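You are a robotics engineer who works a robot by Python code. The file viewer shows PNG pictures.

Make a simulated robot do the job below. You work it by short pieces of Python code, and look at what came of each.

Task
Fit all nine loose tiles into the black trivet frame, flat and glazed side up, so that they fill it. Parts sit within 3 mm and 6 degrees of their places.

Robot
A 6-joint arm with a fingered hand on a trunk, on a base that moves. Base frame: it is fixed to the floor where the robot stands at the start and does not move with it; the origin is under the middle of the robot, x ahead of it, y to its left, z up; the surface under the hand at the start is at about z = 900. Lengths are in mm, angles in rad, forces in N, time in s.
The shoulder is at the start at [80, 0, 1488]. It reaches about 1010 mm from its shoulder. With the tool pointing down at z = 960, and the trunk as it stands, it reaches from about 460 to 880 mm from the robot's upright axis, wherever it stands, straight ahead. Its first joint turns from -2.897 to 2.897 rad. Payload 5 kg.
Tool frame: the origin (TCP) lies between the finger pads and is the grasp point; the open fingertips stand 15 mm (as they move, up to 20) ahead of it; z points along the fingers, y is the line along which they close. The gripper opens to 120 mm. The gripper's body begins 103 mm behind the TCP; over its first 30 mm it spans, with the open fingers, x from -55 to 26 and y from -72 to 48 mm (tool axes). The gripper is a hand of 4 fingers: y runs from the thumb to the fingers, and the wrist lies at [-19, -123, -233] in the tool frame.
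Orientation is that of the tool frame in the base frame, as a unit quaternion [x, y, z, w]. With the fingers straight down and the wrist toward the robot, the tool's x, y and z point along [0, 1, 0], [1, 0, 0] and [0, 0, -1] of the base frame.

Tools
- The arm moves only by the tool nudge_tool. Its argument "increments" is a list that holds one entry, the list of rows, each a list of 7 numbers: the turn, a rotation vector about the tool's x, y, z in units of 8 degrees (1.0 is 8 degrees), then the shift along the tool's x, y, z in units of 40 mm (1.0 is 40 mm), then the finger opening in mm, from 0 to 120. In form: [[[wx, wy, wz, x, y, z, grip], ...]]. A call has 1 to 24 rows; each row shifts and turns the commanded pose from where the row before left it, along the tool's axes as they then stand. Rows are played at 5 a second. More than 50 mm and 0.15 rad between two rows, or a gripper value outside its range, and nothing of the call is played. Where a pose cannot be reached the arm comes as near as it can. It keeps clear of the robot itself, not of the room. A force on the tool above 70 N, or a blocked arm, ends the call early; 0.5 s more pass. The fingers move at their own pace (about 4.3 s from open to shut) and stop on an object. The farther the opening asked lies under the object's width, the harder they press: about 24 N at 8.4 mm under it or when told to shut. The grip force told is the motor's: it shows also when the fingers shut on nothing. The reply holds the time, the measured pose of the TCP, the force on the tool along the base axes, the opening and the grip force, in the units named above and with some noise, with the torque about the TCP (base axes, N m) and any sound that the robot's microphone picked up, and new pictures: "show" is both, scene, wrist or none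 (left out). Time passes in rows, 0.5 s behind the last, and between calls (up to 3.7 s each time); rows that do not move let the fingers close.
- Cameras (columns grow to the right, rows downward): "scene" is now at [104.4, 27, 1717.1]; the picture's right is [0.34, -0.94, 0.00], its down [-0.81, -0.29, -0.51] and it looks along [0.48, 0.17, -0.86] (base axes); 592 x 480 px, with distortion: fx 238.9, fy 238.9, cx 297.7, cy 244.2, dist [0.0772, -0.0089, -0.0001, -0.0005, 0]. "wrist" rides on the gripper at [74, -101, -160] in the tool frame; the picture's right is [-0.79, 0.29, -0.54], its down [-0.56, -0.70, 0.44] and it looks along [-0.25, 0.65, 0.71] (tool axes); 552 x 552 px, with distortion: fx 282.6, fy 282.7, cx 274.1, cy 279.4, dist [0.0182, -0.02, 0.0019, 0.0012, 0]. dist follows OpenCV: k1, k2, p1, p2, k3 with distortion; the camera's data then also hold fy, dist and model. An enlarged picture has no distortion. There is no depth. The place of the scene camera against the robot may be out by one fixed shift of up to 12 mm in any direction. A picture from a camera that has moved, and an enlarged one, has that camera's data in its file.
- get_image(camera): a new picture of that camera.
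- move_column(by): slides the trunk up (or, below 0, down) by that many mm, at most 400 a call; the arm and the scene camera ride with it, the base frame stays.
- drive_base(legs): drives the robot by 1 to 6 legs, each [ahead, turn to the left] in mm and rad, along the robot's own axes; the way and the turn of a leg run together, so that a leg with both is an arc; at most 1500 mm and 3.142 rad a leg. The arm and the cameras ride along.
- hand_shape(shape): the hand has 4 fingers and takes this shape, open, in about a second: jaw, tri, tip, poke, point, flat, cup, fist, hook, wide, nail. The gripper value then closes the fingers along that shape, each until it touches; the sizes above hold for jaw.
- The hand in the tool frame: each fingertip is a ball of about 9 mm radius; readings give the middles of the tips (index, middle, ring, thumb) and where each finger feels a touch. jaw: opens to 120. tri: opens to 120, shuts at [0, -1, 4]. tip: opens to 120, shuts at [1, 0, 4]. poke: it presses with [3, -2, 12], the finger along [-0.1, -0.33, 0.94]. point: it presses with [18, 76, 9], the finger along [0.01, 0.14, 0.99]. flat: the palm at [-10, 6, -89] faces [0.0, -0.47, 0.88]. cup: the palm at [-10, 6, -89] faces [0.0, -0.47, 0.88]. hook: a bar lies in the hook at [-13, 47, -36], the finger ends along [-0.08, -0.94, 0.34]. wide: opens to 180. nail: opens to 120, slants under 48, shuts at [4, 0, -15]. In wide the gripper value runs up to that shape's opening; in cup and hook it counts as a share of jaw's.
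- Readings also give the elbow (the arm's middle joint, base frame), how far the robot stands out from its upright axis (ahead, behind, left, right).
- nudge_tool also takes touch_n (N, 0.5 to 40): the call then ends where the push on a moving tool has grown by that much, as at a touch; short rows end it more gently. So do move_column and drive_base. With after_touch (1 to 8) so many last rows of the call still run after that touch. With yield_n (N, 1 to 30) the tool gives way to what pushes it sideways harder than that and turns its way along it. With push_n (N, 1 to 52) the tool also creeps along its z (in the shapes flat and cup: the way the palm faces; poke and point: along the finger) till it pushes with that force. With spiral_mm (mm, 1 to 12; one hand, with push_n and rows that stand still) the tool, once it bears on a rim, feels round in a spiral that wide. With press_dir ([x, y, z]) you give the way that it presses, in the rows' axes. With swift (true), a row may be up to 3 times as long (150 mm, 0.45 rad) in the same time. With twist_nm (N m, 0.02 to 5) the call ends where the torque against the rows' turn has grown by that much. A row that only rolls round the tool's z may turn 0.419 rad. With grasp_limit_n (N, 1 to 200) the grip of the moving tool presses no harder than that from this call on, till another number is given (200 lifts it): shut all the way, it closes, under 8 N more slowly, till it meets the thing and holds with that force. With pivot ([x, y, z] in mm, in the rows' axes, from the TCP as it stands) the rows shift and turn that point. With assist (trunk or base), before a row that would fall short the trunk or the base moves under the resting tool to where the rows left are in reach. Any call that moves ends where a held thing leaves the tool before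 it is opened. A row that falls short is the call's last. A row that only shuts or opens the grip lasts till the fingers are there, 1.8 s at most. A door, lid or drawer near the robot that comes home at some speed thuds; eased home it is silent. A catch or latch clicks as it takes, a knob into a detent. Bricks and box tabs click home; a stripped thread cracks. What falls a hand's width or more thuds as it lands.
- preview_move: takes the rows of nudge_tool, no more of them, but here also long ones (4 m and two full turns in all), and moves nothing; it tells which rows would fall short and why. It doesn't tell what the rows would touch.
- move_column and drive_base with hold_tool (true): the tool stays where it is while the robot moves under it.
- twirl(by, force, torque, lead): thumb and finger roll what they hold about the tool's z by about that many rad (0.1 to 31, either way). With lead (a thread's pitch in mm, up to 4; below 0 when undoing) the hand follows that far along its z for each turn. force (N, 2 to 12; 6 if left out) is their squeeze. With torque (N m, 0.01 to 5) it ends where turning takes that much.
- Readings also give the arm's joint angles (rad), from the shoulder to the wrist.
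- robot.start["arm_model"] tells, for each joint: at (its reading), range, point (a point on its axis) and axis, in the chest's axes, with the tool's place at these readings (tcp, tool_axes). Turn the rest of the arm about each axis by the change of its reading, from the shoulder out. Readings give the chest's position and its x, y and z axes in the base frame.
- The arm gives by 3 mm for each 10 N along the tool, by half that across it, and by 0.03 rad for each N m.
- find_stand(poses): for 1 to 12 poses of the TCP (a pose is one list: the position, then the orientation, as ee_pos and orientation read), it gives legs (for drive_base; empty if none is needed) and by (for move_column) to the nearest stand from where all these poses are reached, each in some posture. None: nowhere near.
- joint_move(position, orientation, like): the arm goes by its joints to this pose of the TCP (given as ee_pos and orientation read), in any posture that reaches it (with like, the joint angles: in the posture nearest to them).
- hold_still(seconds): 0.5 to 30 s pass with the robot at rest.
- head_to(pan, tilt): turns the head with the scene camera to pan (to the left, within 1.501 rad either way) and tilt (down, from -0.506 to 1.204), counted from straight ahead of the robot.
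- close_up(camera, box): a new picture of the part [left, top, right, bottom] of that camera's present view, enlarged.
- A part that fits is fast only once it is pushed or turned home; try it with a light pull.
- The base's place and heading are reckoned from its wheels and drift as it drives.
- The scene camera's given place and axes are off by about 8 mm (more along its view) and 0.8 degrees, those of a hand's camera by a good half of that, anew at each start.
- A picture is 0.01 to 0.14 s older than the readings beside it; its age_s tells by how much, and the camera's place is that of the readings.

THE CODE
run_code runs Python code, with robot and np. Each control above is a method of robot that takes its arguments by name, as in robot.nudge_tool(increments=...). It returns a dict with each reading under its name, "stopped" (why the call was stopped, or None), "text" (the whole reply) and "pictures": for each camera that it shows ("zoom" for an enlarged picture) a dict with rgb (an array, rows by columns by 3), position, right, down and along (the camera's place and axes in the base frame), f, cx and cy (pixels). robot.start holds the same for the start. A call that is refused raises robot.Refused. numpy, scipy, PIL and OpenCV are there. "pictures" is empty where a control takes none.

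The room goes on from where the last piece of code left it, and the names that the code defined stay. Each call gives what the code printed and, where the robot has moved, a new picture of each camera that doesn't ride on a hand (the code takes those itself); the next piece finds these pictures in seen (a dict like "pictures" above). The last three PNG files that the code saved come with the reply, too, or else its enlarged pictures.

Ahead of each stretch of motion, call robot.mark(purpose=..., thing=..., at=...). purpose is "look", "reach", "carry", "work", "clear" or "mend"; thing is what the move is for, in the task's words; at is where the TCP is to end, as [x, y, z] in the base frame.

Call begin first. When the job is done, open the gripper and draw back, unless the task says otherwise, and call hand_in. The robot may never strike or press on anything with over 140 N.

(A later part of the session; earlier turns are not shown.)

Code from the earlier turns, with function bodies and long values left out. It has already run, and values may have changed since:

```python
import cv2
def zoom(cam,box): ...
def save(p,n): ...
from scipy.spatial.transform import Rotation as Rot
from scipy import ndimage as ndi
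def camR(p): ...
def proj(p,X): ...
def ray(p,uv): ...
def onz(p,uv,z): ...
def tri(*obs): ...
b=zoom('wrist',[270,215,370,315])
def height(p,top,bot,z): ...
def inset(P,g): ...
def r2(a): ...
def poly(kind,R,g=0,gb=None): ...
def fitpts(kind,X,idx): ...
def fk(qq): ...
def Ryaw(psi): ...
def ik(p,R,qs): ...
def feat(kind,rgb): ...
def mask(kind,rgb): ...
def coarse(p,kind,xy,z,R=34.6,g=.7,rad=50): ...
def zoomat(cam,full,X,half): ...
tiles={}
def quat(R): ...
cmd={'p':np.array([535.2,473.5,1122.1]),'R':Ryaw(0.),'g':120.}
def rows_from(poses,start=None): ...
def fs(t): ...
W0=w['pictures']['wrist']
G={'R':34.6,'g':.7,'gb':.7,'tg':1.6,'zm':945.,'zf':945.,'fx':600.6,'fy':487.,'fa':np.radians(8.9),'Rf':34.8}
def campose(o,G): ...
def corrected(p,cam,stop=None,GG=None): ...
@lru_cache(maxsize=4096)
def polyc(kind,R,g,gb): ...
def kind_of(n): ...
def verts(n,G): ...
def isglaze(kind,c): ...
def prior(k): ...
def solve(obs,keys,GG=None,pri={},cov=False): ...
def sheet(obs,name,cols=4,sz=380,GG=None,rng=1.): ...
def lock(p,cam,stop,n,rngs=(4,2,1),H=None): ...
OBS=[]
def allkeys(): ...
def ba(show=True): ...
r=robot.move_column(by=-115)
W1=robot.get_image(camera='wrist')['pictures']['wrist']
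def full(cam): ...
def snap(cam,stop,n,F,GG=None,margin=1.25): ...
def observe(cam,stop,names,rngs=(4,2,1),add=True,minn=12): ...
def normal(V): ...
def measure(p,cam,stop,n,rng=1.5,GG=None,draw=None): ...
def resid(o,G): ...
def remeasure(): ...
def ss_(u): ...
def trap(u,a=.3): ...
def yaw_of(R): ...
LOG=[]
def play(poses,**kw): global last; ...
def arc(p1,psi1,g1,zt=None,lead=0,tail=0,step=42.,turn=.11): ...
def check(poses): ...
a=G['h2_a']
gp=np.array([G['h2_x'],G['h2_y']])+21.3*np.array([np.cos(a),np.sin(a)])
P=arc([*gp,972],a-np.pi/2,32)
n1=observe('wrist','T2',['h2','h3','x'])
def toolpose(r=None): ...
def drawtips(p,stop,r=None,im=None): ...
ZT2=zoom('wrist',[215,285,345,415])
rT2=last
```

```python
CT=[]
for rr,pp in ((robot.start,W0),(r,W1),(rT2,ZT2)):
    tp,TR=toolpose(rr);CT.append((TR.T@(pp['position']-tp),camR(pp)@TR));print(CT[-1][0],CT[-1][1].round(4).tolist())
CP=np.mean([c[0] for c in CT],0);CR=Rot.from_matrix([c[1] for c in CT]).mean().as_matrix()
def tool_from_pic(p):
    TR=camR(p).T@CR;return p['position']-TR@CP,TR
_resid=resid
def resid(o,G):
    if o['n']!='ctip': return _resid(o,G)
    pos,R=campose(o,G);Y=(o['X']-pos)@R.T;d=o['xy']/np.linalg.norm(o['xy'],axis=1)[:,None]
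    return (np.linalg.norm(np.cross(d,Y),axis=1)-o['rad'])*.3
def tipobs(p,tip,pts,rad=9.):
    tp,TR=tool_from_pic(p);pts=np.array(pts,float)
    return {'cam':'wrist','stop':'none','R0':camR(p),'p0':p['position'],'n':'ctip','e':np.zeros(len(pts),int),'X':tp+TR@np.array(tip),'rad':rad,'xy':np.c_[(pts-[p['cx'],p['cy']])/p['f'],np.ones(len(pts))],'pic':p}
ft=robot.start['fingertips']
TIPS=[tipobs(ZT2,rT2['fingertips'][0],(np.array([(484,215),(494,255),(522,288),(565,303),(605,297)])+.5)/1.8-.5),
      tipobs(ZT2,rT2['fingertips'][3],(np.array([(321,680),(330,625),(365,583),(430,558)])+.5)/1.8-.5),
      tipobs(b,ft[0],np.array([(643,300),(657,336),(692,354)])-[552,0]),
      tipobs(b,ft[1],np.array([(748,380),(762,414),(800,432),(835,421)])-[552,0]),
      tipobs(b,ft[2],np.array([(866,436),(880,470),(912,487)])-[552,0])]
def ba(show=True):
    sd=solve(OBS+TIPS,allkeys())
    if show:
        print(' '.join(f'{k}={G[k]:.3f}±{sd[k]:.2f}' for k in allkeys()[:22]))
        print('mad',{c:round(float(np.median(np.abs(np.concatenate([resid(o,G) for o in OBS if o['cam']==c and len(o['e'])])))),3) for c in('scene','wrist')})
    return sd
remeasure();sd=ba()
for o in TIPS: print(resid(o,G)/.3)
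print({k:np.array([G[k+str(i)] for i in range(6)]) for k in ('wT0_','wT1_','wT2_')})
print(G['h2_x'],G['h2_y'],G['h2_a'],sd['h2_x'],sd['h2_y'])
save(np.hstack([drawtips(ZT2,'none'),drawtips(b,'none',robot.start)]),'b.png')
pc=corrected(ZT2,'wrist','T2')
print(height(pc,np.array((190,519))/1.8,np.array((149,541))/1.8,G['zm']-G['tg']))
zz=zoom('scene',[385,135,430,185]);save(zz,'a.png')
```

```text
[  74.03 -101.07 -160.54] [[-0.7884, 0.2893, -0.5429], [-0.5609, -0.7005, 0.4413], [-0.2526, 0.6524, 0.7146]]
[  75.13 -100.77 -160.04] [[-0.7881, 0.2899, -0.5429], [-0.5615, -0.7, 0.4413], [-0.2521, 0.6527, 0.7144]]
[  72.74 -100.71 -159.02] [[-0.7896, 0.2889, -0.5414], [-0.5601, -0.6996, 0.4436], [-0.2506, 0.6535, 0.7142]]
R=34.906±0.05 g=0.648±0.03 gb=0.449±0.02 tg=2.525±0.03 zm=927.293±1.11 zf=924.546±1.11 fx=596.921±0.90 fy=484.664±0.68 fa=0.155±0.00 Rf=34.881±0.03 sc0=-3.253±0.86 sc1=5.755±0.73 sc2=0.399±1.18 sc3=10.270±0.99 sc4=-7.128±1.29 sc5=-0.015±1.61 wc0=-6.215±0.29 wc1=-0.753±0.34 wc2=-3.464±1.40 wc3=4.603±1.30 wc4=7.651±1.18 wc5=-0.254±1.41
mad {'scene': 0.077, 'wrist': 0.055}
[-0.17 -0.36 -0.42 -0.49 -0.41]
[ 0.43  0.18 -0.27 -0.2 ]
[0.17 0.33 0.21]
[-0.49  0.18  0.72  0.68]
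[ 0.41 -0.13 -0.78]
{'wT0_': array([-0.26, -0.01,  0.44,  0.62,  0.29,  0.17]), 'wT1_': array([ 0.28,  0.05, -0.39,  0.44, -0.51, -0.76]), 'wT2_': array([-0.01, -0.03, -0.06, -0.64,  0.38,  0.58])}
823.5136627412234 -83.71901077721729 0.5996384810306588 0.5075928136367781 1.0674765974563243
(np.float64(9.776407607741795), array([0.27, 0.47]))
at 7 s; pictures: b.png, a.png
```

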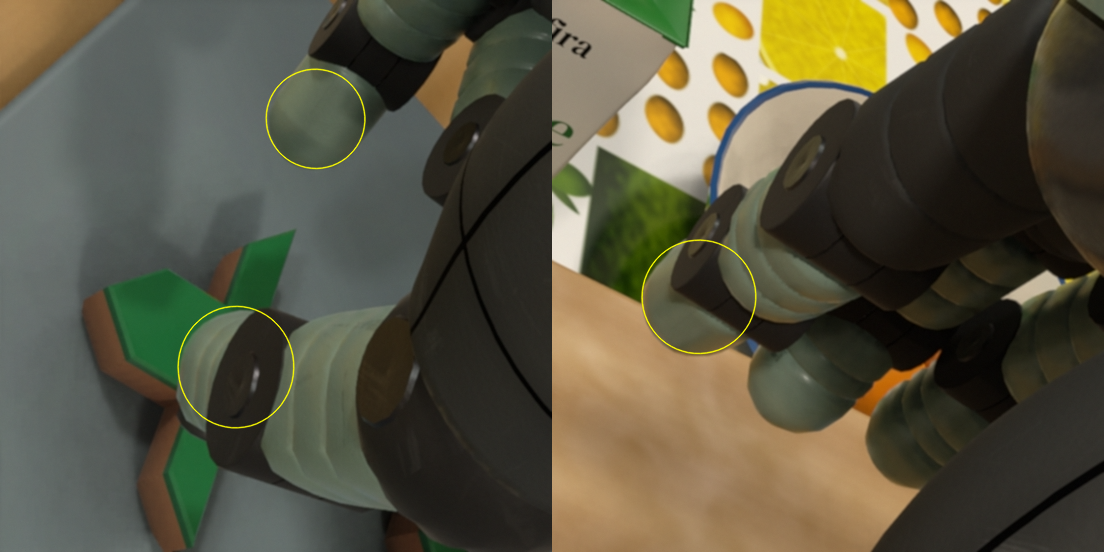

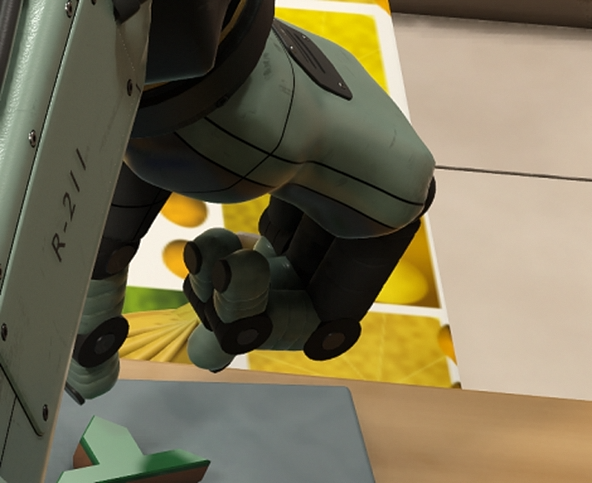

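```python
for i in range(3):
    gi=robot.get_image(camera='wrist');pp=gi['pictures']['wrist'];print(list(gi.keys()),pp['position'],pp['along'].tolist())
print(ZT2['position'],tool_from_pic(ZT2)[0],rT2['ee_pos'],cmd['p'])
print([ (o['stop'],o['p0']) for o in OBS if o['cam']=='wrist'],W1['position'])
print(robot.preview_move(increments=[[[0,0,0,0,0,0,32]]]))
print(cmd['p']+(cmd['R']@np.array(last['fingertips']).T).T)
print(rT2['text'])
```

```text
['stopped', 'text', 'taken', 'pictures'] [ 848.3   48.  1130.2] [0.1633, -0.6822, -0.7127]
['stopped', 'text', 'taken', 'pictures'] [ 848.3   48.  1130.2] [0.1633, -0.6822, -0.7127]
['stopped', 'text', 'taken', 'pictures'] [ 848.3   48.  1130.2] [0.1633, -0.6822, -0.7127]
[ 848.3   48.  1130.2] [844.67 -77.39 970.63] [845.3, -76.6, 971.5] [845.69 -77.12 972.  ]
[('T0', array([ 434. ,  547.5, 1282.7])), ('T0', array([ 434. ,  547.5, 1282.7])), ('T0', array([ 434. ,  547.5, 1282.7])), ('T0', array([ 434. ,  547.5, 1282.7])), ('T0', array([ 434. ,  547.5, 1282.7])), ('T0', array([ 434. ,  547.5, 1282.7])), ('T0', array([ 434. ,  547.5, 1282.7])), ('T1', array([ 434.4,  547.9, 1168. ])), ('T1', array([ 434.4,  547.9, 1168. ])), ('T1', array([ 434.4,  547.9, 1168. ])), ('T1', array([ 434.4,  547.9, 1168. ])), ('T1', array([ 434.4,  547.9, 1168. ])), ('T2', array([ 848.3,   48. , 1130.2])), ('T2', array([ 848.3,   48. , 1130.2]))] [ 434.4  547.9 1168. ]
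{'stopped': None, 'text': 'every row is in reach\nfingertips at the last pose, as now bent (base frame): [[860.0, -96.0, 967.0], [834.0, -79.0, 1027.0], [813.0, -88.0, 1037.0], [831.0, -55.0, 968.0]]', 'every row is in reach': '', 'fingertips at the last pose, as now bent (base frame)': [[860.0, -96.0, 967.0], [834.0, -79.0, 1027.0], [813.0, -88.0, 1037.0], [831.0, -55.0, 968.0]], 'pictures': {}}
[[ 859.84  -95.67  967.4 ]
 [ 833.99  -79.68 1026.4 ]
 [ 813.02  -88.7  1037.3 ]
 [ 831.63  -54.99  967.8 ]]
t: 7.4
ee_pos: [845.3, -76.6, 971.5]
orientation: [0.955, 0.297, -0.001, 0.001]
wrist_force: [0.0, 0.6, -0.6]
torque: [-0.01, 0.0, -0.01]
grip_width: 32.0
gripper_force: 0.1
shape: tip
fingertips: [[1.2, 23.3, 4.6], [-11.1, -4.5, -54.4], [-33.5, -8.9, -65.3], [0.9, -26.2, 4.2]]
joint angles: [-0.021, 0.897, 0.0, 0.946, -0.532, -1.466, 0.941]
elbow: [423.0, 10.1, 1151.5]
joints allow a turn about the tool's z of: [0.349, -1.745]
trunk travel left (down, up): [-652.0, 188.0]
robot x, y, heading: [3.0, -2.7, 0.001]
stands out: [895.0, 296.0, 338.0, 338.0]
chest position: [0.2, -0.1, 1373.0]
chest axes: [[1.0, 0.0, -0.0001], [0.0, 1.0, 0.0], [0.0001, 0.0, 1.0]]
head pan, tilt: [0.346, 1.035]
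at 7 s; pictures: scene
```

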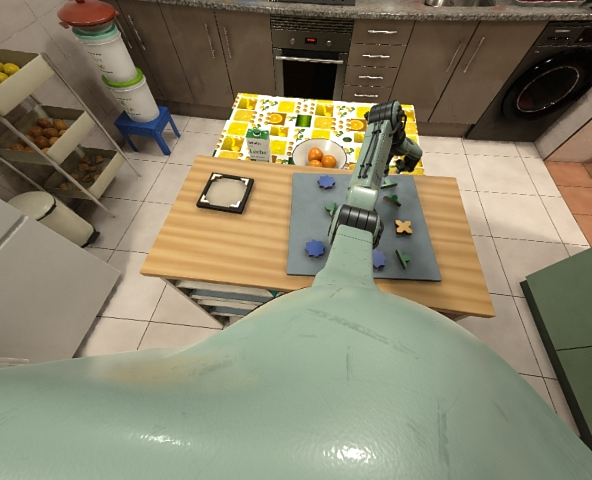

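```python
def tool_at(p,stop,GG=None):
    GG=GG or G
    pc=corrected(p,'wrist',stop,GG);pn=corrected(p,'wrist','none',GG);tp,TR=tool_from_pic(p)
    D=camR(pc).T@camR(pn);return pc['position']+D@(tp-pn['position']),D@TR
def line(p1,R1,g1,n,early=.6):
    p0,R0=cmd['p'],cmd['R'];rv=Rot.from_matrix(R1@R0.T).as_rotvec();out=[];p1=np.array(p1,float)
    for i in range(1,n+1):
        s=float(ss_(i/n/early));p=p0+(p1-p0)*s;p[2]=p0[2]+(p1[2]-p0[2])*float(trap(i/n));out.append((p,Rot.from_rotvec(rv*s).as_matrix()@R0,g1))
    return out
tp,TR=tool_at(ZT2,'T2');e_=tp-cmd['p'];ea=yaw_of(TR)-yaw_of(cmd['R']);print(e_,ea)
a=G['h2_a'];gp=np.array([G['h2_x'],G['h2_y']])+21.5*np.array([np.cos(a),np.sin(a)])
Rg=Ryaw(a-np.pi/2-ea);tgt=np.array([*gp,G['zm']-.8])-Rg@[1.05,-.9,4.4]-e_;print(tgt)
robot.mark(purpose='reach',thing='green half-cross tile',at=tgt.tolist())
play(line(tgt,Rg,32,8),touch_n=4)
Zg=zoom('wrist',[205,265,365,425]);save(cv2.resize(drawtips(Zg,'none'),None,fx=1.6,fy=1.6),'a.png')
save(zoom('scene',[370,165,415,200]),'b.png')
```

```text
[-0.86 -0.24 -1.31] 0.0038138519098555035
[841.76 -72.68 932.2 ]
t 9.7 stop None pos [840.9, -72.8, 931.1] err [-0.86 -0.12 -1.1 ] rot err mrad [-2.5   1.32 -1.03] 
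  F [-0.2, -0.2, -0.1] grip 32.0 0.0 tips [1.2, 23.3, 4.6] [0.9, -26.2, 4.2] chest z 1373.0
   ["joints allow a turn about the tool's z of: [0.349, -1.745]"]
at 10 s; pictures: scene, a.png, b.png
```

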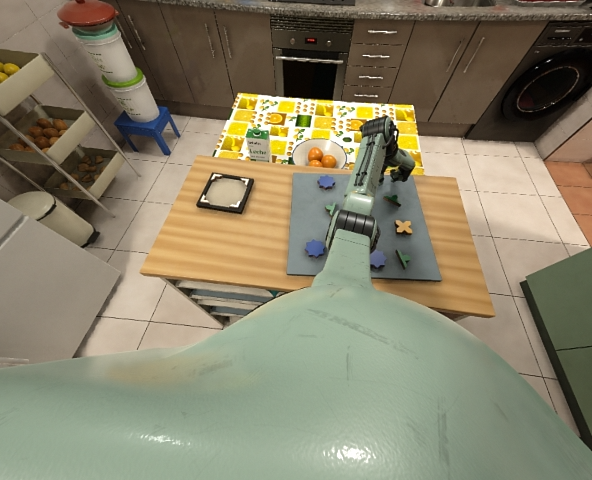

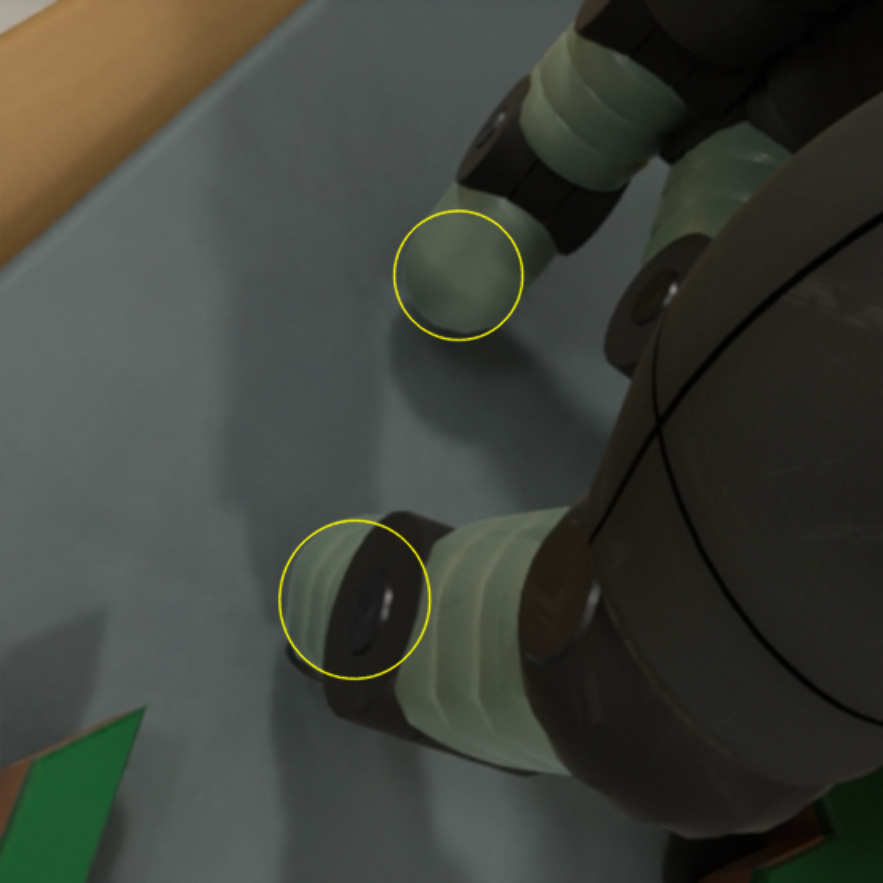

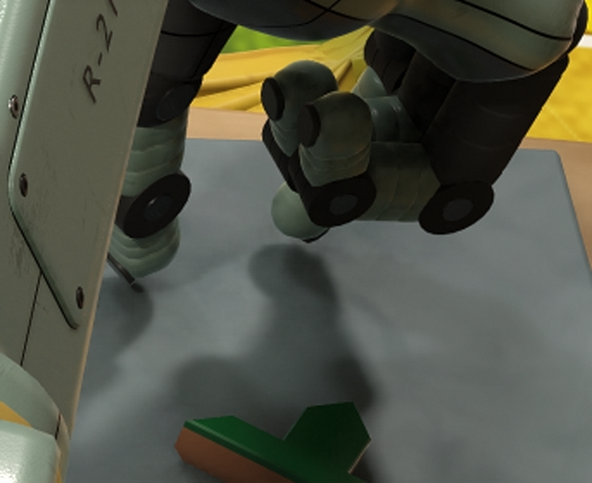

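```python
F=full('wrist');save(cv2.resize(F['rgb'],None,fx=1.6,fy=1.6),'a.png');print(F['position'],F['age_s'])
Zq=zoom('wrist',[130,350,330,550]);save(Zq,'b.png')
save(zoom('scene',[280,160,450,290]),'c.png');print(last['text'])
```

```text
[ 845.6   51.3 1090.8] 0.033
t: 9.7
ee_pos: [840.9, -72.8, 931.1]
orientation: [0.956, 0.293, -0.001, 0.001]
wrist_force: [-0.2, -0.2, -0.1]
torque: [-0.03, -0.03, 0.01]
grip_width: 32.0
gripper_force: 0.0
shape: tip
fingertips: [[1.2, 23.3, 4.6], [-11.1, -4.5, -54.4], [-33.5, -8.9, -65.3], [0.9, -26.2, 4.2]]
joint angles: [-0.028, 0.867, 0.0, 0.887, -0.545, -1.398, 1.0]
elbow: [415.5, 9.7, 1140.0]
joints allow a turn about the tool's z of: [0.349, -1.745]
trunk travel left (down, up): [-652.0, 188.0]
robot x, y, heading: [3.0, -2.7, 0.001]
stands out: [891.0, 296.0, 338.0, 338.0]
chest position: [0.2, -0.1, 1373.0]
chest axes: [[1.0, 0.0, 0.0], [0.0, 1.0, 0.0], [0.0, 0.0, 1.0]]
head pan, tilt: [0.346, 1.035]
at 10 s; pictures: a.png, b.png, c.png
```

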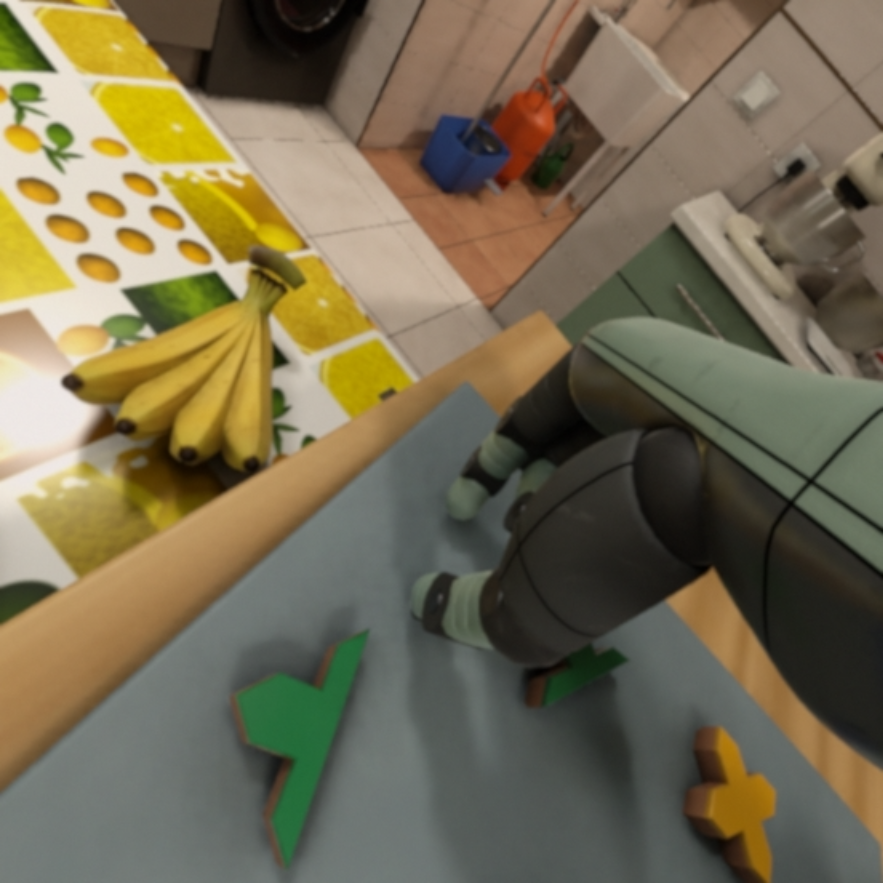

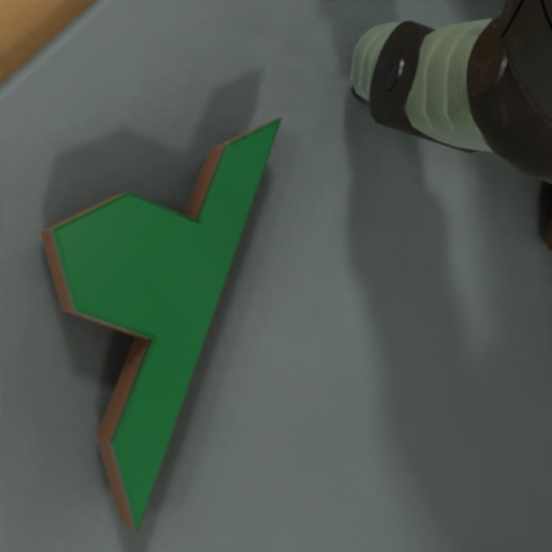

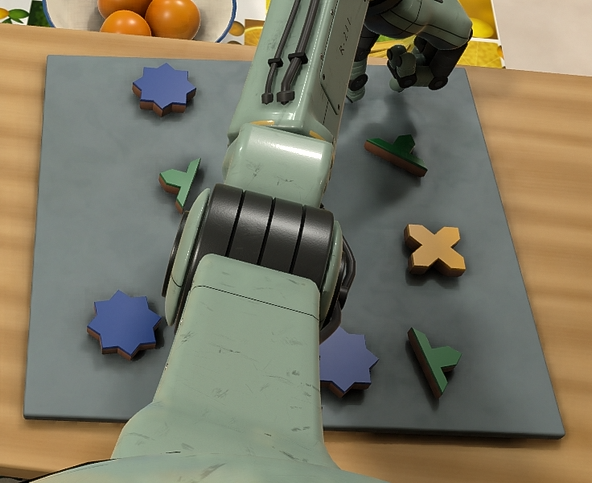

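```python
pc=corrected(Zq,'wrist','none')
X=onz(pc,[(280,118),(225,146),(199,223),(131,193),(52,231),(73,311),(154,336),(112,443),(138,532)],G['zm'])
v,er=fitpts('half',X,list(range(9)));print(v,er)
G['h5_x'],G['h5_y'],G['h5_a']=v[:3]
n1=observe('wrist','T3',['h5','h3','x'])
n2=observe('scene','T3',['c0','c1','c2','c3','s1','s3','x','h4','h3','h1','s4'])
TIPS[:2]=[];OBS[:]=[o for o in OBS if not(o['cam']=='scene' and o['stop']=='T3')]
TIPS+=[tipobs(ZT2,rT2['fingertips'][0],(np.array([(484,215),(494,255),(522,288),(565,303),(605,297)])+.5)/1.8-.5),
      tipobs(ZT2,rT2['fingertips'][3],(np.array([(321,680),(330,625),(365,583),(430,558)])+.5)/1.8-.5)]
sd=ba();print(G['h5_x'],G['h5_y'],G['h5_a'])
print({k:np.array([G[k+str(i)] for i in range(6)]) for k in ('wT0_','wT1_','wT2_','wT3_')})
tp,TR=tool_at(Zq,'T3');e_=tp-cmd['p'];ea=yaw_of(TR)-yaw_of(cmd['R']);print(e_,ea)
sheet(n1,'a.png')
```

```text
[809.62   5.97   0.65  34.56   0.46] 0.43215053500622247
  wrist h5 n 44 mad 0.07 d [ 0.12 -0.24 -0.14]
  wrist h3 n 37 mad 0.12 d [ 0.32 -1.42  0.58]
  wrist x n 55 mad 0.06 d [-0.08 -1.51 -0.01]
  scene c0 n 38 mad 0.02 d [ 0.13  0.04 -0.  ]
  scene c1 n 38 mad 0.04 d [ 0.14 -0.04 -0.02]
  scene c2 n 38 mad 0.03 d [-0.02 -0.11 -0.01]
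  scene c3 n 38 mad 0.02 d [-0.16  0.01 -0.04]
  scene s1 n 49 mad 0.10 d [-0.13 -0.08  0.  ]
  scene s3 n 60 mad 0.11 d [ 0.05 -0.05  0.02]
  scene x n 53 mad 0.11 d [ 0.22 -0.03 -0.13]
  scene h4 n 54 mad 0.02 d [-0.16 -0.14 -0.04]
  scene h3 n 48 mad 0.02 d [ 0.04  0.06 -0.04]
  scene h1 n 30 mad 0.11 d [-0.09 -0.06 -0.24]
  scene s4 n 30 mad 0.09 d [ 0.05  0.01 -0.08]
R=34.956±0.04 g=0.677±0.02 gb=0.481±0.02 tg=2.567±0.03 zm=927.317±1.08 zf=924.527±1.08 fx=596.986±0.90 fy=484.570±0.68 fa=0.154±0.00 Rf=34.904±0.03 sc0=-3.504±0.78 sc1=6.010±0.70 sc2=-0.171±1.12 sc3=10.142±0.98 sc4=-7.632±1.27 sc5=-0.175±1.58 wc0=-6.170±0.27 wc1=-0.850±0.32 wc2=-3.571±1.40 wc3=5.013±1.21 wc4=7.819±1.09 wc5=-0.457±1.34
mad {'scene': 0.077, 'wrist': 0.06}
809.5733928421251 6.378233968930862 0.6501510031954532
{'wT0_': array([-0.27,  0.01,  0.43,  0.38, -0.1 ,  0.25]), 'wT1_': array([ 0.31,  0.05, -0.38,  0.36, -0.71, -0.63]), 'wT2_': array([ 0.2 , -0.22,  0.16, -1.15, -0.04,  0.48]), 'wT3_': array([-0.22,  0.21, -0.24,  0.92,  0.98, -0.13])}
[-0.91 -1.2  -0.87] -0.0020302926173598745
at 10 s; pictures: a.png
```

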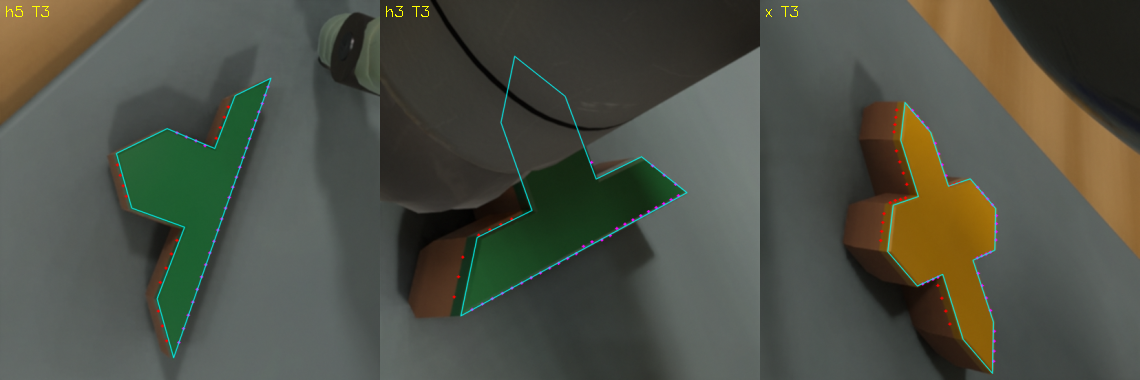

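```python
stopn=[3]
def newstop(): stopn[0]+=1;return f'T{stopn[0]}'
MID={'half':np.array([1.05,-.9,4.4])}
def relook(n,rngs=(4,2,1)):
    """tile pose in the frame of the present wrist picture, and the tool's offset from the commanded pose"""
    F=full('wrist');p=snap('wrist','none',n,F);H=dict(G);o=lock(p,'wrist','none',n,rngs,H)
    mad=np.median(np.abs(resid(o,H))) if len(o['e']) else 9
    tp,TR=tool_from_pic(F);d=o['fit']-[G[n+'_x'],G[n+'_y'],G[n+'_a']]
    print('  relook',n,'n',len(o['e']),'mad %.2f'%mad,'d',d*[1,1,57.3],'tool-cmd',tp-cmd['p'])
    return o,(len(o['e'])>=14 and mad<.2 and np.hypot(*d[:2])<5),tp-cmd['p'],yaw_of(TR)-yaw_of(cmd['R'])
def half_grasp(fit,side):
    a=fit[2];psi=(a-side*np.pi/2+np.pi)%(2*np.pi)-np.pi
    return np.array([fit[0]+21.5*np.cos(a),fit[1]+21.5*np.sin(a),G['zm']-.8])-Ryaw(psi)@MID['half'],psi
def pose_of(n): return np.array([G[n+'_x'],G[n+'_y'],G[n+'_a']])
def tips_in_tile(o):
    tp,TR=tool_from_pic(o['pic'])
    for i in (0,3):
        X=tp+TR@np.array(last['fingertips'][i]);print('  tip in tile',r2(-o['fit'][2])@(X[:2]-o['fit'][:2]),'over top %.1f'%(X[2]-G['zm']))
tgt,psi=half_grasp(pose_of('h5'),1);tgt=tgt-e_
P=arc(tgt+[0,0,22],psi,32,zt=tgt[2]+30,lead=2,tail=0,step=22)
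if check(P):
    robot.mark(purpose='mend',thing='green half-cross tile that shifted on the mat',at=tgt.tolist())
    play(P)
    o,ok,e_,ea=relook('h5')
    if ok:
        tgt,psi=half_grasp(o['fit'],1)
        robot.mark(purpose='reach',thing='green half-cross tile',at=tgt.tolist())
        play(line(tgt-e_,Ryaw(psi-ea),32,5),touch_n=4)
        o,ok,e_,ea=relook('h5');tips_in_tile(o)
    save(cv2.resize(drawtips(o['pic'],'none'),None,fx=1.4,fy=1.4),'a.png')
```

```text
8 rows: every row is in reach
t 11.8 stop None pos [827.6, 19.2, 954.2] err [ 0.3  -0.04  0.41] rot err mrad [ 2.53 -1.26 -2.85] 
  F [0.0, 0.1, -0.5] grip 32.0 0.1 tips [1.2, 23.3, 4.6] [0.9, -26.2, 4.2] chest z 1373.0
   ["joints allow a turn about the tool's z of: [0.524, -2.094]"]
  relook h5 n 34 mad 0.07 d [0.19 0.7  0.13] tool-cmd [ 0.56 -1.   -0.45]
t 13.3 stop None pos [825.8, 20.5, 932.0] err [-0.2   0.73  0.63] rot err mrad [ 2.54 -1.25  3.  ] 
  F [-0.4, 0.6, 0.8] grip 32.0 0.2 tips [1.2, 23.3, 4.6] [0.9, -26.2, 4.2] chest z 1373.0
   ["joints allow a turn about the tool's z of: [0.349, -1.92]"]
  relook h5 n 36 mad 0.05 d [ 0.54  1.22 -0.2 ] tool-cmd [-0.33  0.34 -0.05]
  tip in tile [ 21.39 -22.66] over top -0.6
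  tip in tile [20.63 26.83] over top -0.2
at 13 s; pictures: scene, a.png
```

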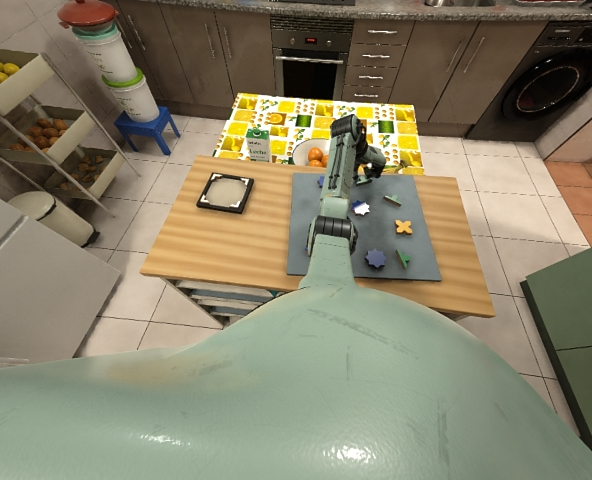

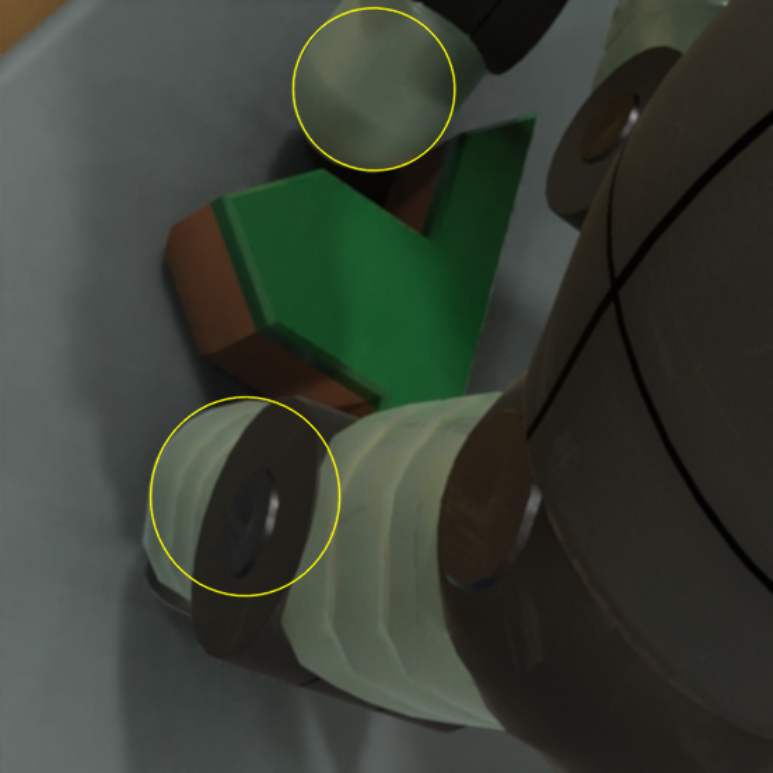

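```python
play([(cmd['p'],cmd['R'],0)]*2,grasp_limit_n=10)
o,ok,e_,ea=relook('h5');tips_in_tile(o)
save(cv2.resize(drawtips(o['pic'],'none'),None,fx=1.4,fy=1.4),'a.png')
```

```text
t 15.0 stop None pos [825.8, 20.5, 932.1] err [-0.2   0.73  0.73] rot err mrad [ 2.54 -1.25  3.  ] 
  F [-0.7, 0.4, -0.4] grip 18.3 10.0 tips [1.0, 18.0, 5.7] [0.0, -15.8, 3.1] chest z 1373.0
   ['mean force: [-0.02, -0.13, -0.01]', 'touch: [[1.1, 10.3, 4.1], -, -, [0.1, -8.0, 3.3]]', "joints allow a turn about the tool's z of: [0.349, -1.92]"]
  relook h5 n 27 mad 0.04 d [ 1.36 -0.11  2.81] tool-cmd [-0.33  0.3  -0.02]
  tip in tile [ 20.4  -16.95] over top -1.7
  tip in tile [20.85 16.87] over top 0.9
at 15 s; pictures: scene, a.png
```

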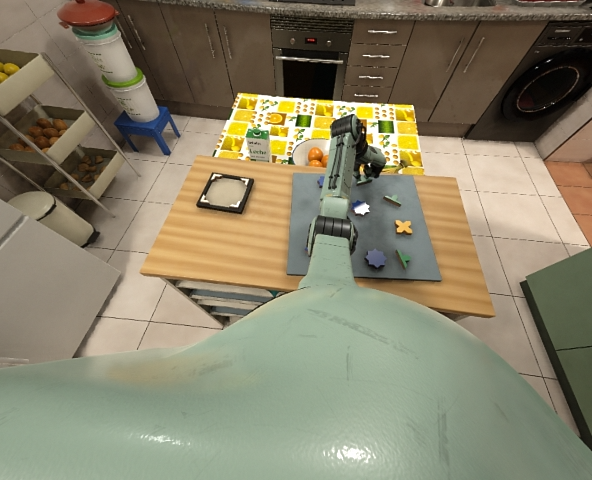

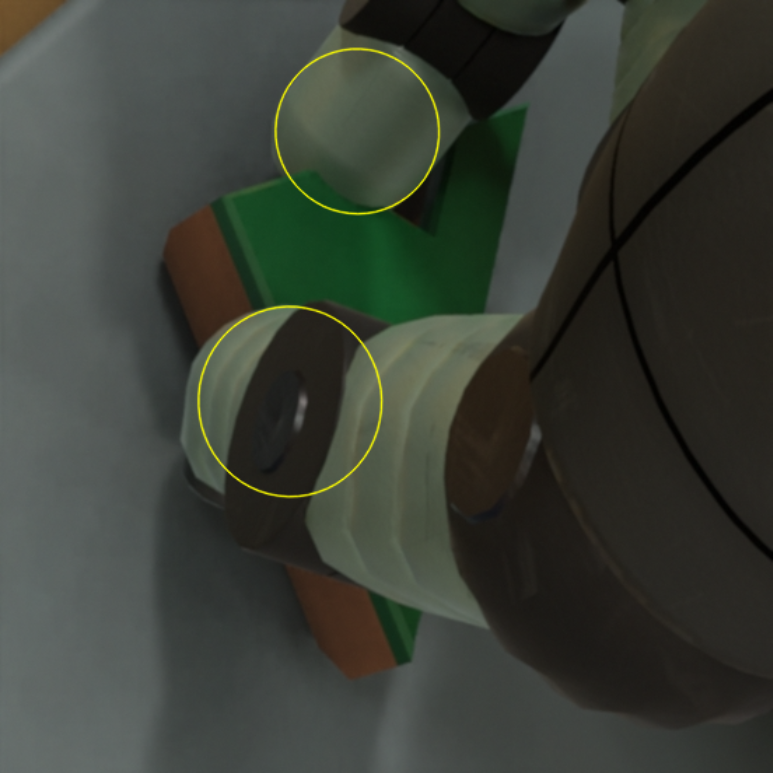

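```python
def set6(H,n,pos,Rm):
    z=Rm[:,2];ax=np.cross([0,0,1],z);s=np.linalg.norm(ax);rv=ax/(s+1e-12)*np.arcsin(s)
    Rz=Rot.from_rotvec(-rv).as_matrix()@Rm
    H[n+'_x'],H[n+'_y'],H[n+'_z']=pos;H[n+'_u'],H[n+'_v']=rv[:2];H[n+'_a']=np.arctan2(Rz[1,0],Rz[0,0])
def get6(H,n): return np.array([H[n+'_x'],H[n+'_y'],H[n+'_z']]),Rot.from_rotvec([H[n+'_u'],H[n+'_v'],0]).as_matrix()@Rz_(H[n+'_a'])
def Rz_(a): return Rot.from_rotvec([0,0,a]).as_matrix()
held={}
def sethold(o):
    tp,TR=tool_from_pic(o['pic']);held['n']=o['n'][0]+'H'
    held['p']=TR.T@(np.array([*o['fit'][:2],G['zm']])-tp);held['R']=TR.T@Rz_(o['fit'][2])
def inhand(F=None,rngs=(3,1.5,1),sz=1.,st=.06):
    F=F or full('wrist');tp,TR=tool_from_pic(F);n=held['n'];H=dict(G);set6(H,n,tp+TR@held['p'],TR@held['R'])
    p=snap('wrist','none',n,F,H);ks=[n+'_'+c for c in 'xyzauv']
    pri={n+'_z':(H[n+'_z'],sz),n+'_u':(H[n+'_u'],st),n+'_v':(H[n+'_v'],st),n+'_x':(H[n+'_x'],3),n+'_y':(H[n+'_y'],3)}
    for rng in rngs:
        o=measure(p,'wrist','none',n,rng,H)
        if len(o['e'])<8: print('  inhand: too few edges');o['H']=H;return o,False
        sd=solve([o],ks,H,pri)
    pos,Rm=get6(H,n);hp=TR.T@(pos-tp);hR=TR.T@Rm;mad=np.median(np.abs(resid(o,H)))
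    print('  inhand n',len(o['e']),'mad %.2f'%mad,'p',hp,'moved',hp-held['p'],'turned deg',np.degrees(Rot.from_matrix(hR@held['R'].T).as_rotvec()),'tilt(tool) deg',np.degrees(hR[:2,2]),'sd',np.array([sd[k] for k in ks])*[1,1,1,57,57,57])
    held['p'],held['R']=hp,hR;o['H']=H;return o,mad<.15
sethold(o);oh,ok=inhand()
def slot(kind,i):
    Rf=G['Rf'];c=np.array([G['fx'],G['fy']]);A=r2(G['fa']+i*np.pi/2)
    if kind=='half': return np.array([*(c+A@[-2*Rf,0]),G['fa']+i*np.pi/2])   # 0 near, 1 right, 2 far, 3 left
    if kind=='star': return np.array([*(c+A@[-Rf,-Rf]),G['fa']])             # at corner i
    return np.array([*c,G['fa']])
sl=slot('half',1);print(sl)
robot.mark(purpose='carry',thing='green half-cross tile',at=[float(sl[0]-3),float(sl[1]+21),929.])
play(line(cmd['p']+[0,0,24],cmd['R'],0,3))
oh,ok=inhand();sheet([oh],'a.png',sz=700,GG=oh['H'])
```

```text
inhand n 27 mad 0.01 p [-19.86   1.19   3.48] moved [ 0.25 -0.76 -0.47] turned deg [ 2.53 -0.35  1.44] tilt(tool) deg [0.59 2.52] sd [0.07 0.55 0.59 0.21 0.42 0.48]
[607.72 415.59   1.73]
t 16.0 stop None pos [825.3, 21.8, 954.2] err [-0.7   2.03 -1.17] rot err mrad [ 3.18 -3.15  3.  ] 
  F [-0.5, -0.2, -0.2] grip 18.2 10.3 tips [1.0, 18.0, 5.7] [0.0, -15.8, 3.1] chest z 1373.0
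   ['touch: [[0.8, 11.5, 3.6], -, -, [-0.3, -7.6, 3.3]]', "joints allow a turn about the tool's z of: [0.524, -2.094]"]
  inhand n 25 mad 0.02 p [-19.92   1.39   3.95] moved [-0.06  0.19  0.47] turned deg [-0.11  1.29 -0.35] tilt(tool) deg [-0.68  2.41] sd [0.07 0.55 0.58 0.22 0.42 0.48]
at 16 s; pictures: scene, a.png
```

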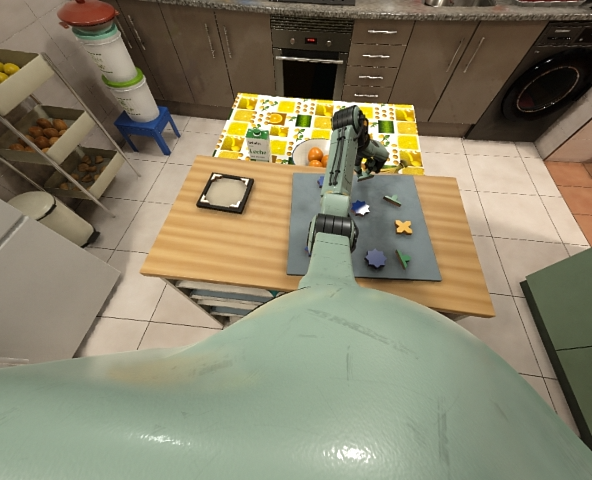

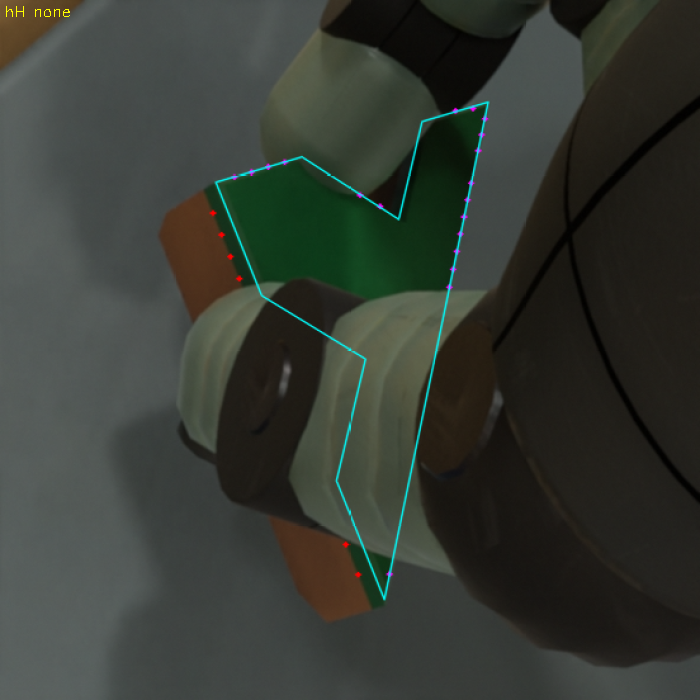

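```python
def arc(p1,R1,g1,zt=None,lead=0,tail=0,step=42.,turn=.11):
    p0,R0=cmd['p'],cmd['R'];p1=np.array(p1,float)
    if np.ndim(R1)==0: R1=Ryaw(R1)
    rv=Rot.from_matrix(R1@R0.T).as_rotvec()
    n=int(np.ceil(max(np.linalg.norm((p1-p0)[:2])/step,np.linalg.norm(rv)/turn,2)/.75));n=min(n,24-lead-tail);N=n+lead+tail
    out=[]
    for i in range(1,N+1):
        s=float(trap((i-lead)/n,.25));p=p0+(p1-p0)*s
        if zt is None: p[2]=p0[2]+(p1[2]-p0[2])*ss_(i/N)
        else: p[2]=p0[2]+(zt-p0[2])*ss_(i/(lead+3))+(p1[2]-zt)*ss_((i-(N-tail-5))/(tail+5))
        out.append((p,Rot.from_rotvec(rv*s).as_matrix()@R0,g1 if i>lead else cmd['g']))
    return out
def tool_for(sl,dz,zf=None):
    TR=Rz_(sl[2])@held['R'].T
    return np.array([sl[0],sl[1],(G['zf'] if zf is None else zf)+dz])-TR@held['p'],TR
tp,TR=tool_for(sl,24)
P=arc(tp,TR,0,zt=985,lead=0,tail=1)
if check(P):
    play(P)
    F=full('wrist');save(cv2.resize(F['rgb'],None,fx=1.6,fy=1.6),'w.png')
    oh,ok=inhand(F);st=newstop()
    n1=observe('wrist',st,['c0','c1','c2','c3'])
    sheet(n1,'a.png');print(tool_from_pic(F)[0]-cmd['p'])
```

```text
16 rows: every row is in reach
t 19.6 stop None pos [604.7, 436.7, 951.7] err [ 1.1   1.51 -0.48] rot err mrad [-3.57  1.46 -3.79] 
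  F [0.2, -0.4, -0.4] grip 19.0 9.2 tips [2.7, 16.8, 4.0] [0.0, -15.8, 3.1] chest z 1373.0
   ['touch: [[1.7, 10.9, 4.4], -, -, [0.5, -8.5, 2.3]]', "joints allow a turn about the tool's z of: [1.396, -2.269]"]
  inhand n 15 mad 0.01 p [-19.65   0.39   3.9 ] moved [ 0.27 -1.   -0.05] turned deg [-0.48  0.11  0.81] tilt(tool) deg [-0.82  1.92] sd [0.58 0.29 0.64 0.2  0.65 0.4 ]
  wrist c0 n 37 mad 0.02 d [-1.64  0.46  0.01]
  wrist c1 n 14 mad 0.03 d [-2.13  0.57 -0.02]
  wrist c2 n 38 mad 0.04 d [-2.03  0.15 -0.03]
  wrist c3 n 38 mad 0.08 d [-1.52  0.17 -0.01]
[-2.32  0.82 -0.66]
at 20 s; pictures: scene, w.png, a.png
```

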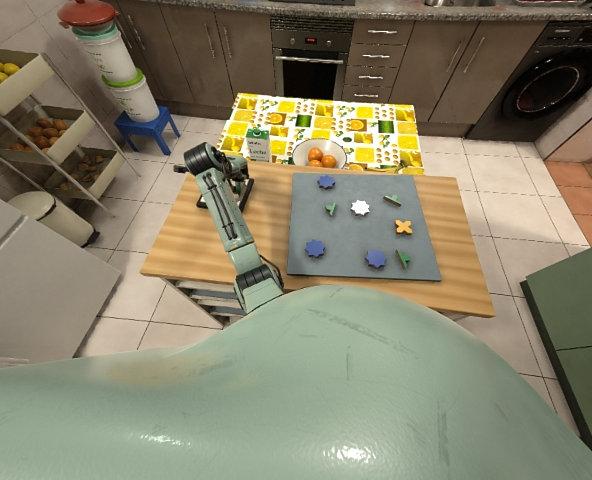

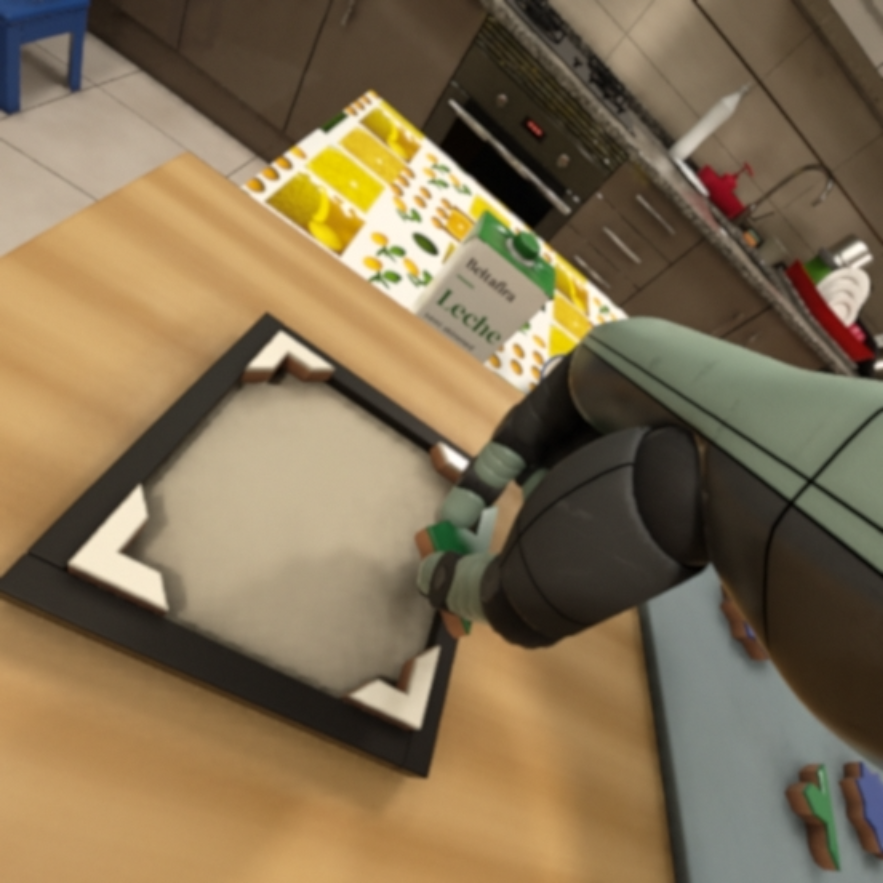

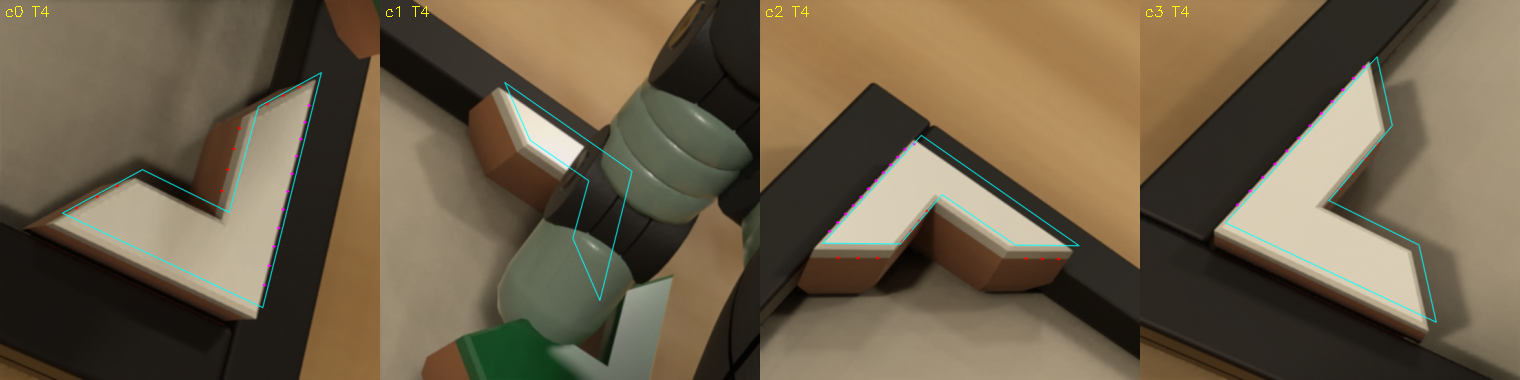

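```python
_isglaze=isglaze
def isglaze(kind,c):
    r,g_,b=c[...,0],c[...,1],c[...,2];m=_isglaze(kind,c)
    if kind=='half': m=m|((g_>r+5)&(b>r-4)&(g_>b+3)&(g_>70))
    if kind=='corner': m=m|((b>105)&(r>140)&(b>.78*r)&(r>=g_))
    return m
OBS[:]=[o for o in OBS if o['stop']!='T4']
placed=[]
def site(extra=(),verbose=True):
    """true tool pose against the frame, from one wrist view"""
    F=full('wrist');st=newstop();ks=[f'w{st}_{i}' for i in range(6)]
    for k in ks: G[k]=0.
    pri={k:(0,2. if i<3 else 3.) for i,k in enumerate(ks)}
    pics={n:snap('wrist',st,n,F) for n in ['c0','c1','c2','c3',*extra]};pics={n:p for n,p in pics.items() if p is not None}
    for rng in (3.5,1.5,.8):
        obs=[measure(p,'wrist',st,n,rng) for n,p in pics.items()];obs=[o for o in obs if len(o['e'])>=6]
        sd=solve(obs,ks,G,pri)
    tp,TR=tool_at(F,st)
    if verbose: print('  site',st,{o['n']:len(o['e']) for o in obs},'mad %.2f'%np.median(np.abs(np.concatenate([resid(o,G) for o in obs]))),'pert',np.array([G[k] for k in ks]),'tool-cmd',tp-cmd['p'],1e3*Rot.from_matrix(TR@cmd['R'].T).as_rotvec())
    return F,st,obs,tp,TR
def tile_err(sl,tp,TR):
    X=tp+TR@held['p'];Rm=TR@held['R'];rv=np.degrees(Rot.from_matrix(Rm@Rz_(-sl[2])).as_rotvec())
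    d=np.r_[r2(-G['fa'])@(X[:2]-sl[:2]),X[2]-G['zf']];print('  tile vs slot (frame axes)',d,'deg',rv);return d,rv
F,st,obs,tp,TR=site();print(F['position'],tool_from_pic(F)[0]-cmd['p']);oh,ok=inhand(F);tile_err(sl,tp,TR)
sheet([oh],'a.png',sz=600,GG=oh['H']);sheet(obs,'b.png')
def rectify(p,cam,stop,z,c=(0,0),rad=85,s=6):
    xs=np.arange(-rad,rad,1/s);U,V=np.meshgrid(xs,xs)   # up = frame +x, left = frame +y
    P=np.stack([c[0]-V,c[1]-U],-1)@r2(G['fa']).T+[G['fx'],G['fy']]
    uv=proj(corrected(p,cam,stop),np.concatenate([P,np.full(U.shape+(1,),z)],-1)).astype(np.float32)
    return cv2.remap(p['rgb'],uv[...,0],uv[...,1],cv2.INTER_CUBIC)
def bright(im,g=.5): return (255*(im/255.)**g).astype(np.uint8)
save(np.hstack([bright(o['pic']['rgb']) for o in obs if o['n'] in('c0','c2','c3')]),'c.png');obsA=obs;stA=st
```

```text
site T5 {'c0': 38, 'c1': 14, 'c2': 38, 'c3': 38} mad 0.05 pert [ 0.46 -0.69  0.67 -1.29 -2.41  0.25] tool-cmd [-0.89  0.6  -0.17] [-4.17  0.83 -2.98]
[ 485.6  498.1 1106.3] [-2.32  0.82 -0.66]
  inhand n 12 mad 0.04 p [-19.23   0.11   4.73] moved [ 0.42 -0.28  0.83] turned deg [ 2.02  3.2  -0.56] tilt(tool) deg [-3.99  3.96] sd [0.64 0.36 0.77 0.36 1.33 1.13]
  tile vs slot (frame axes) [-2.07  1.42 23.07] deg [ 2.84  2.02 -0.32]
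at 20 s; pictures: a.png, b.png, c.png
```

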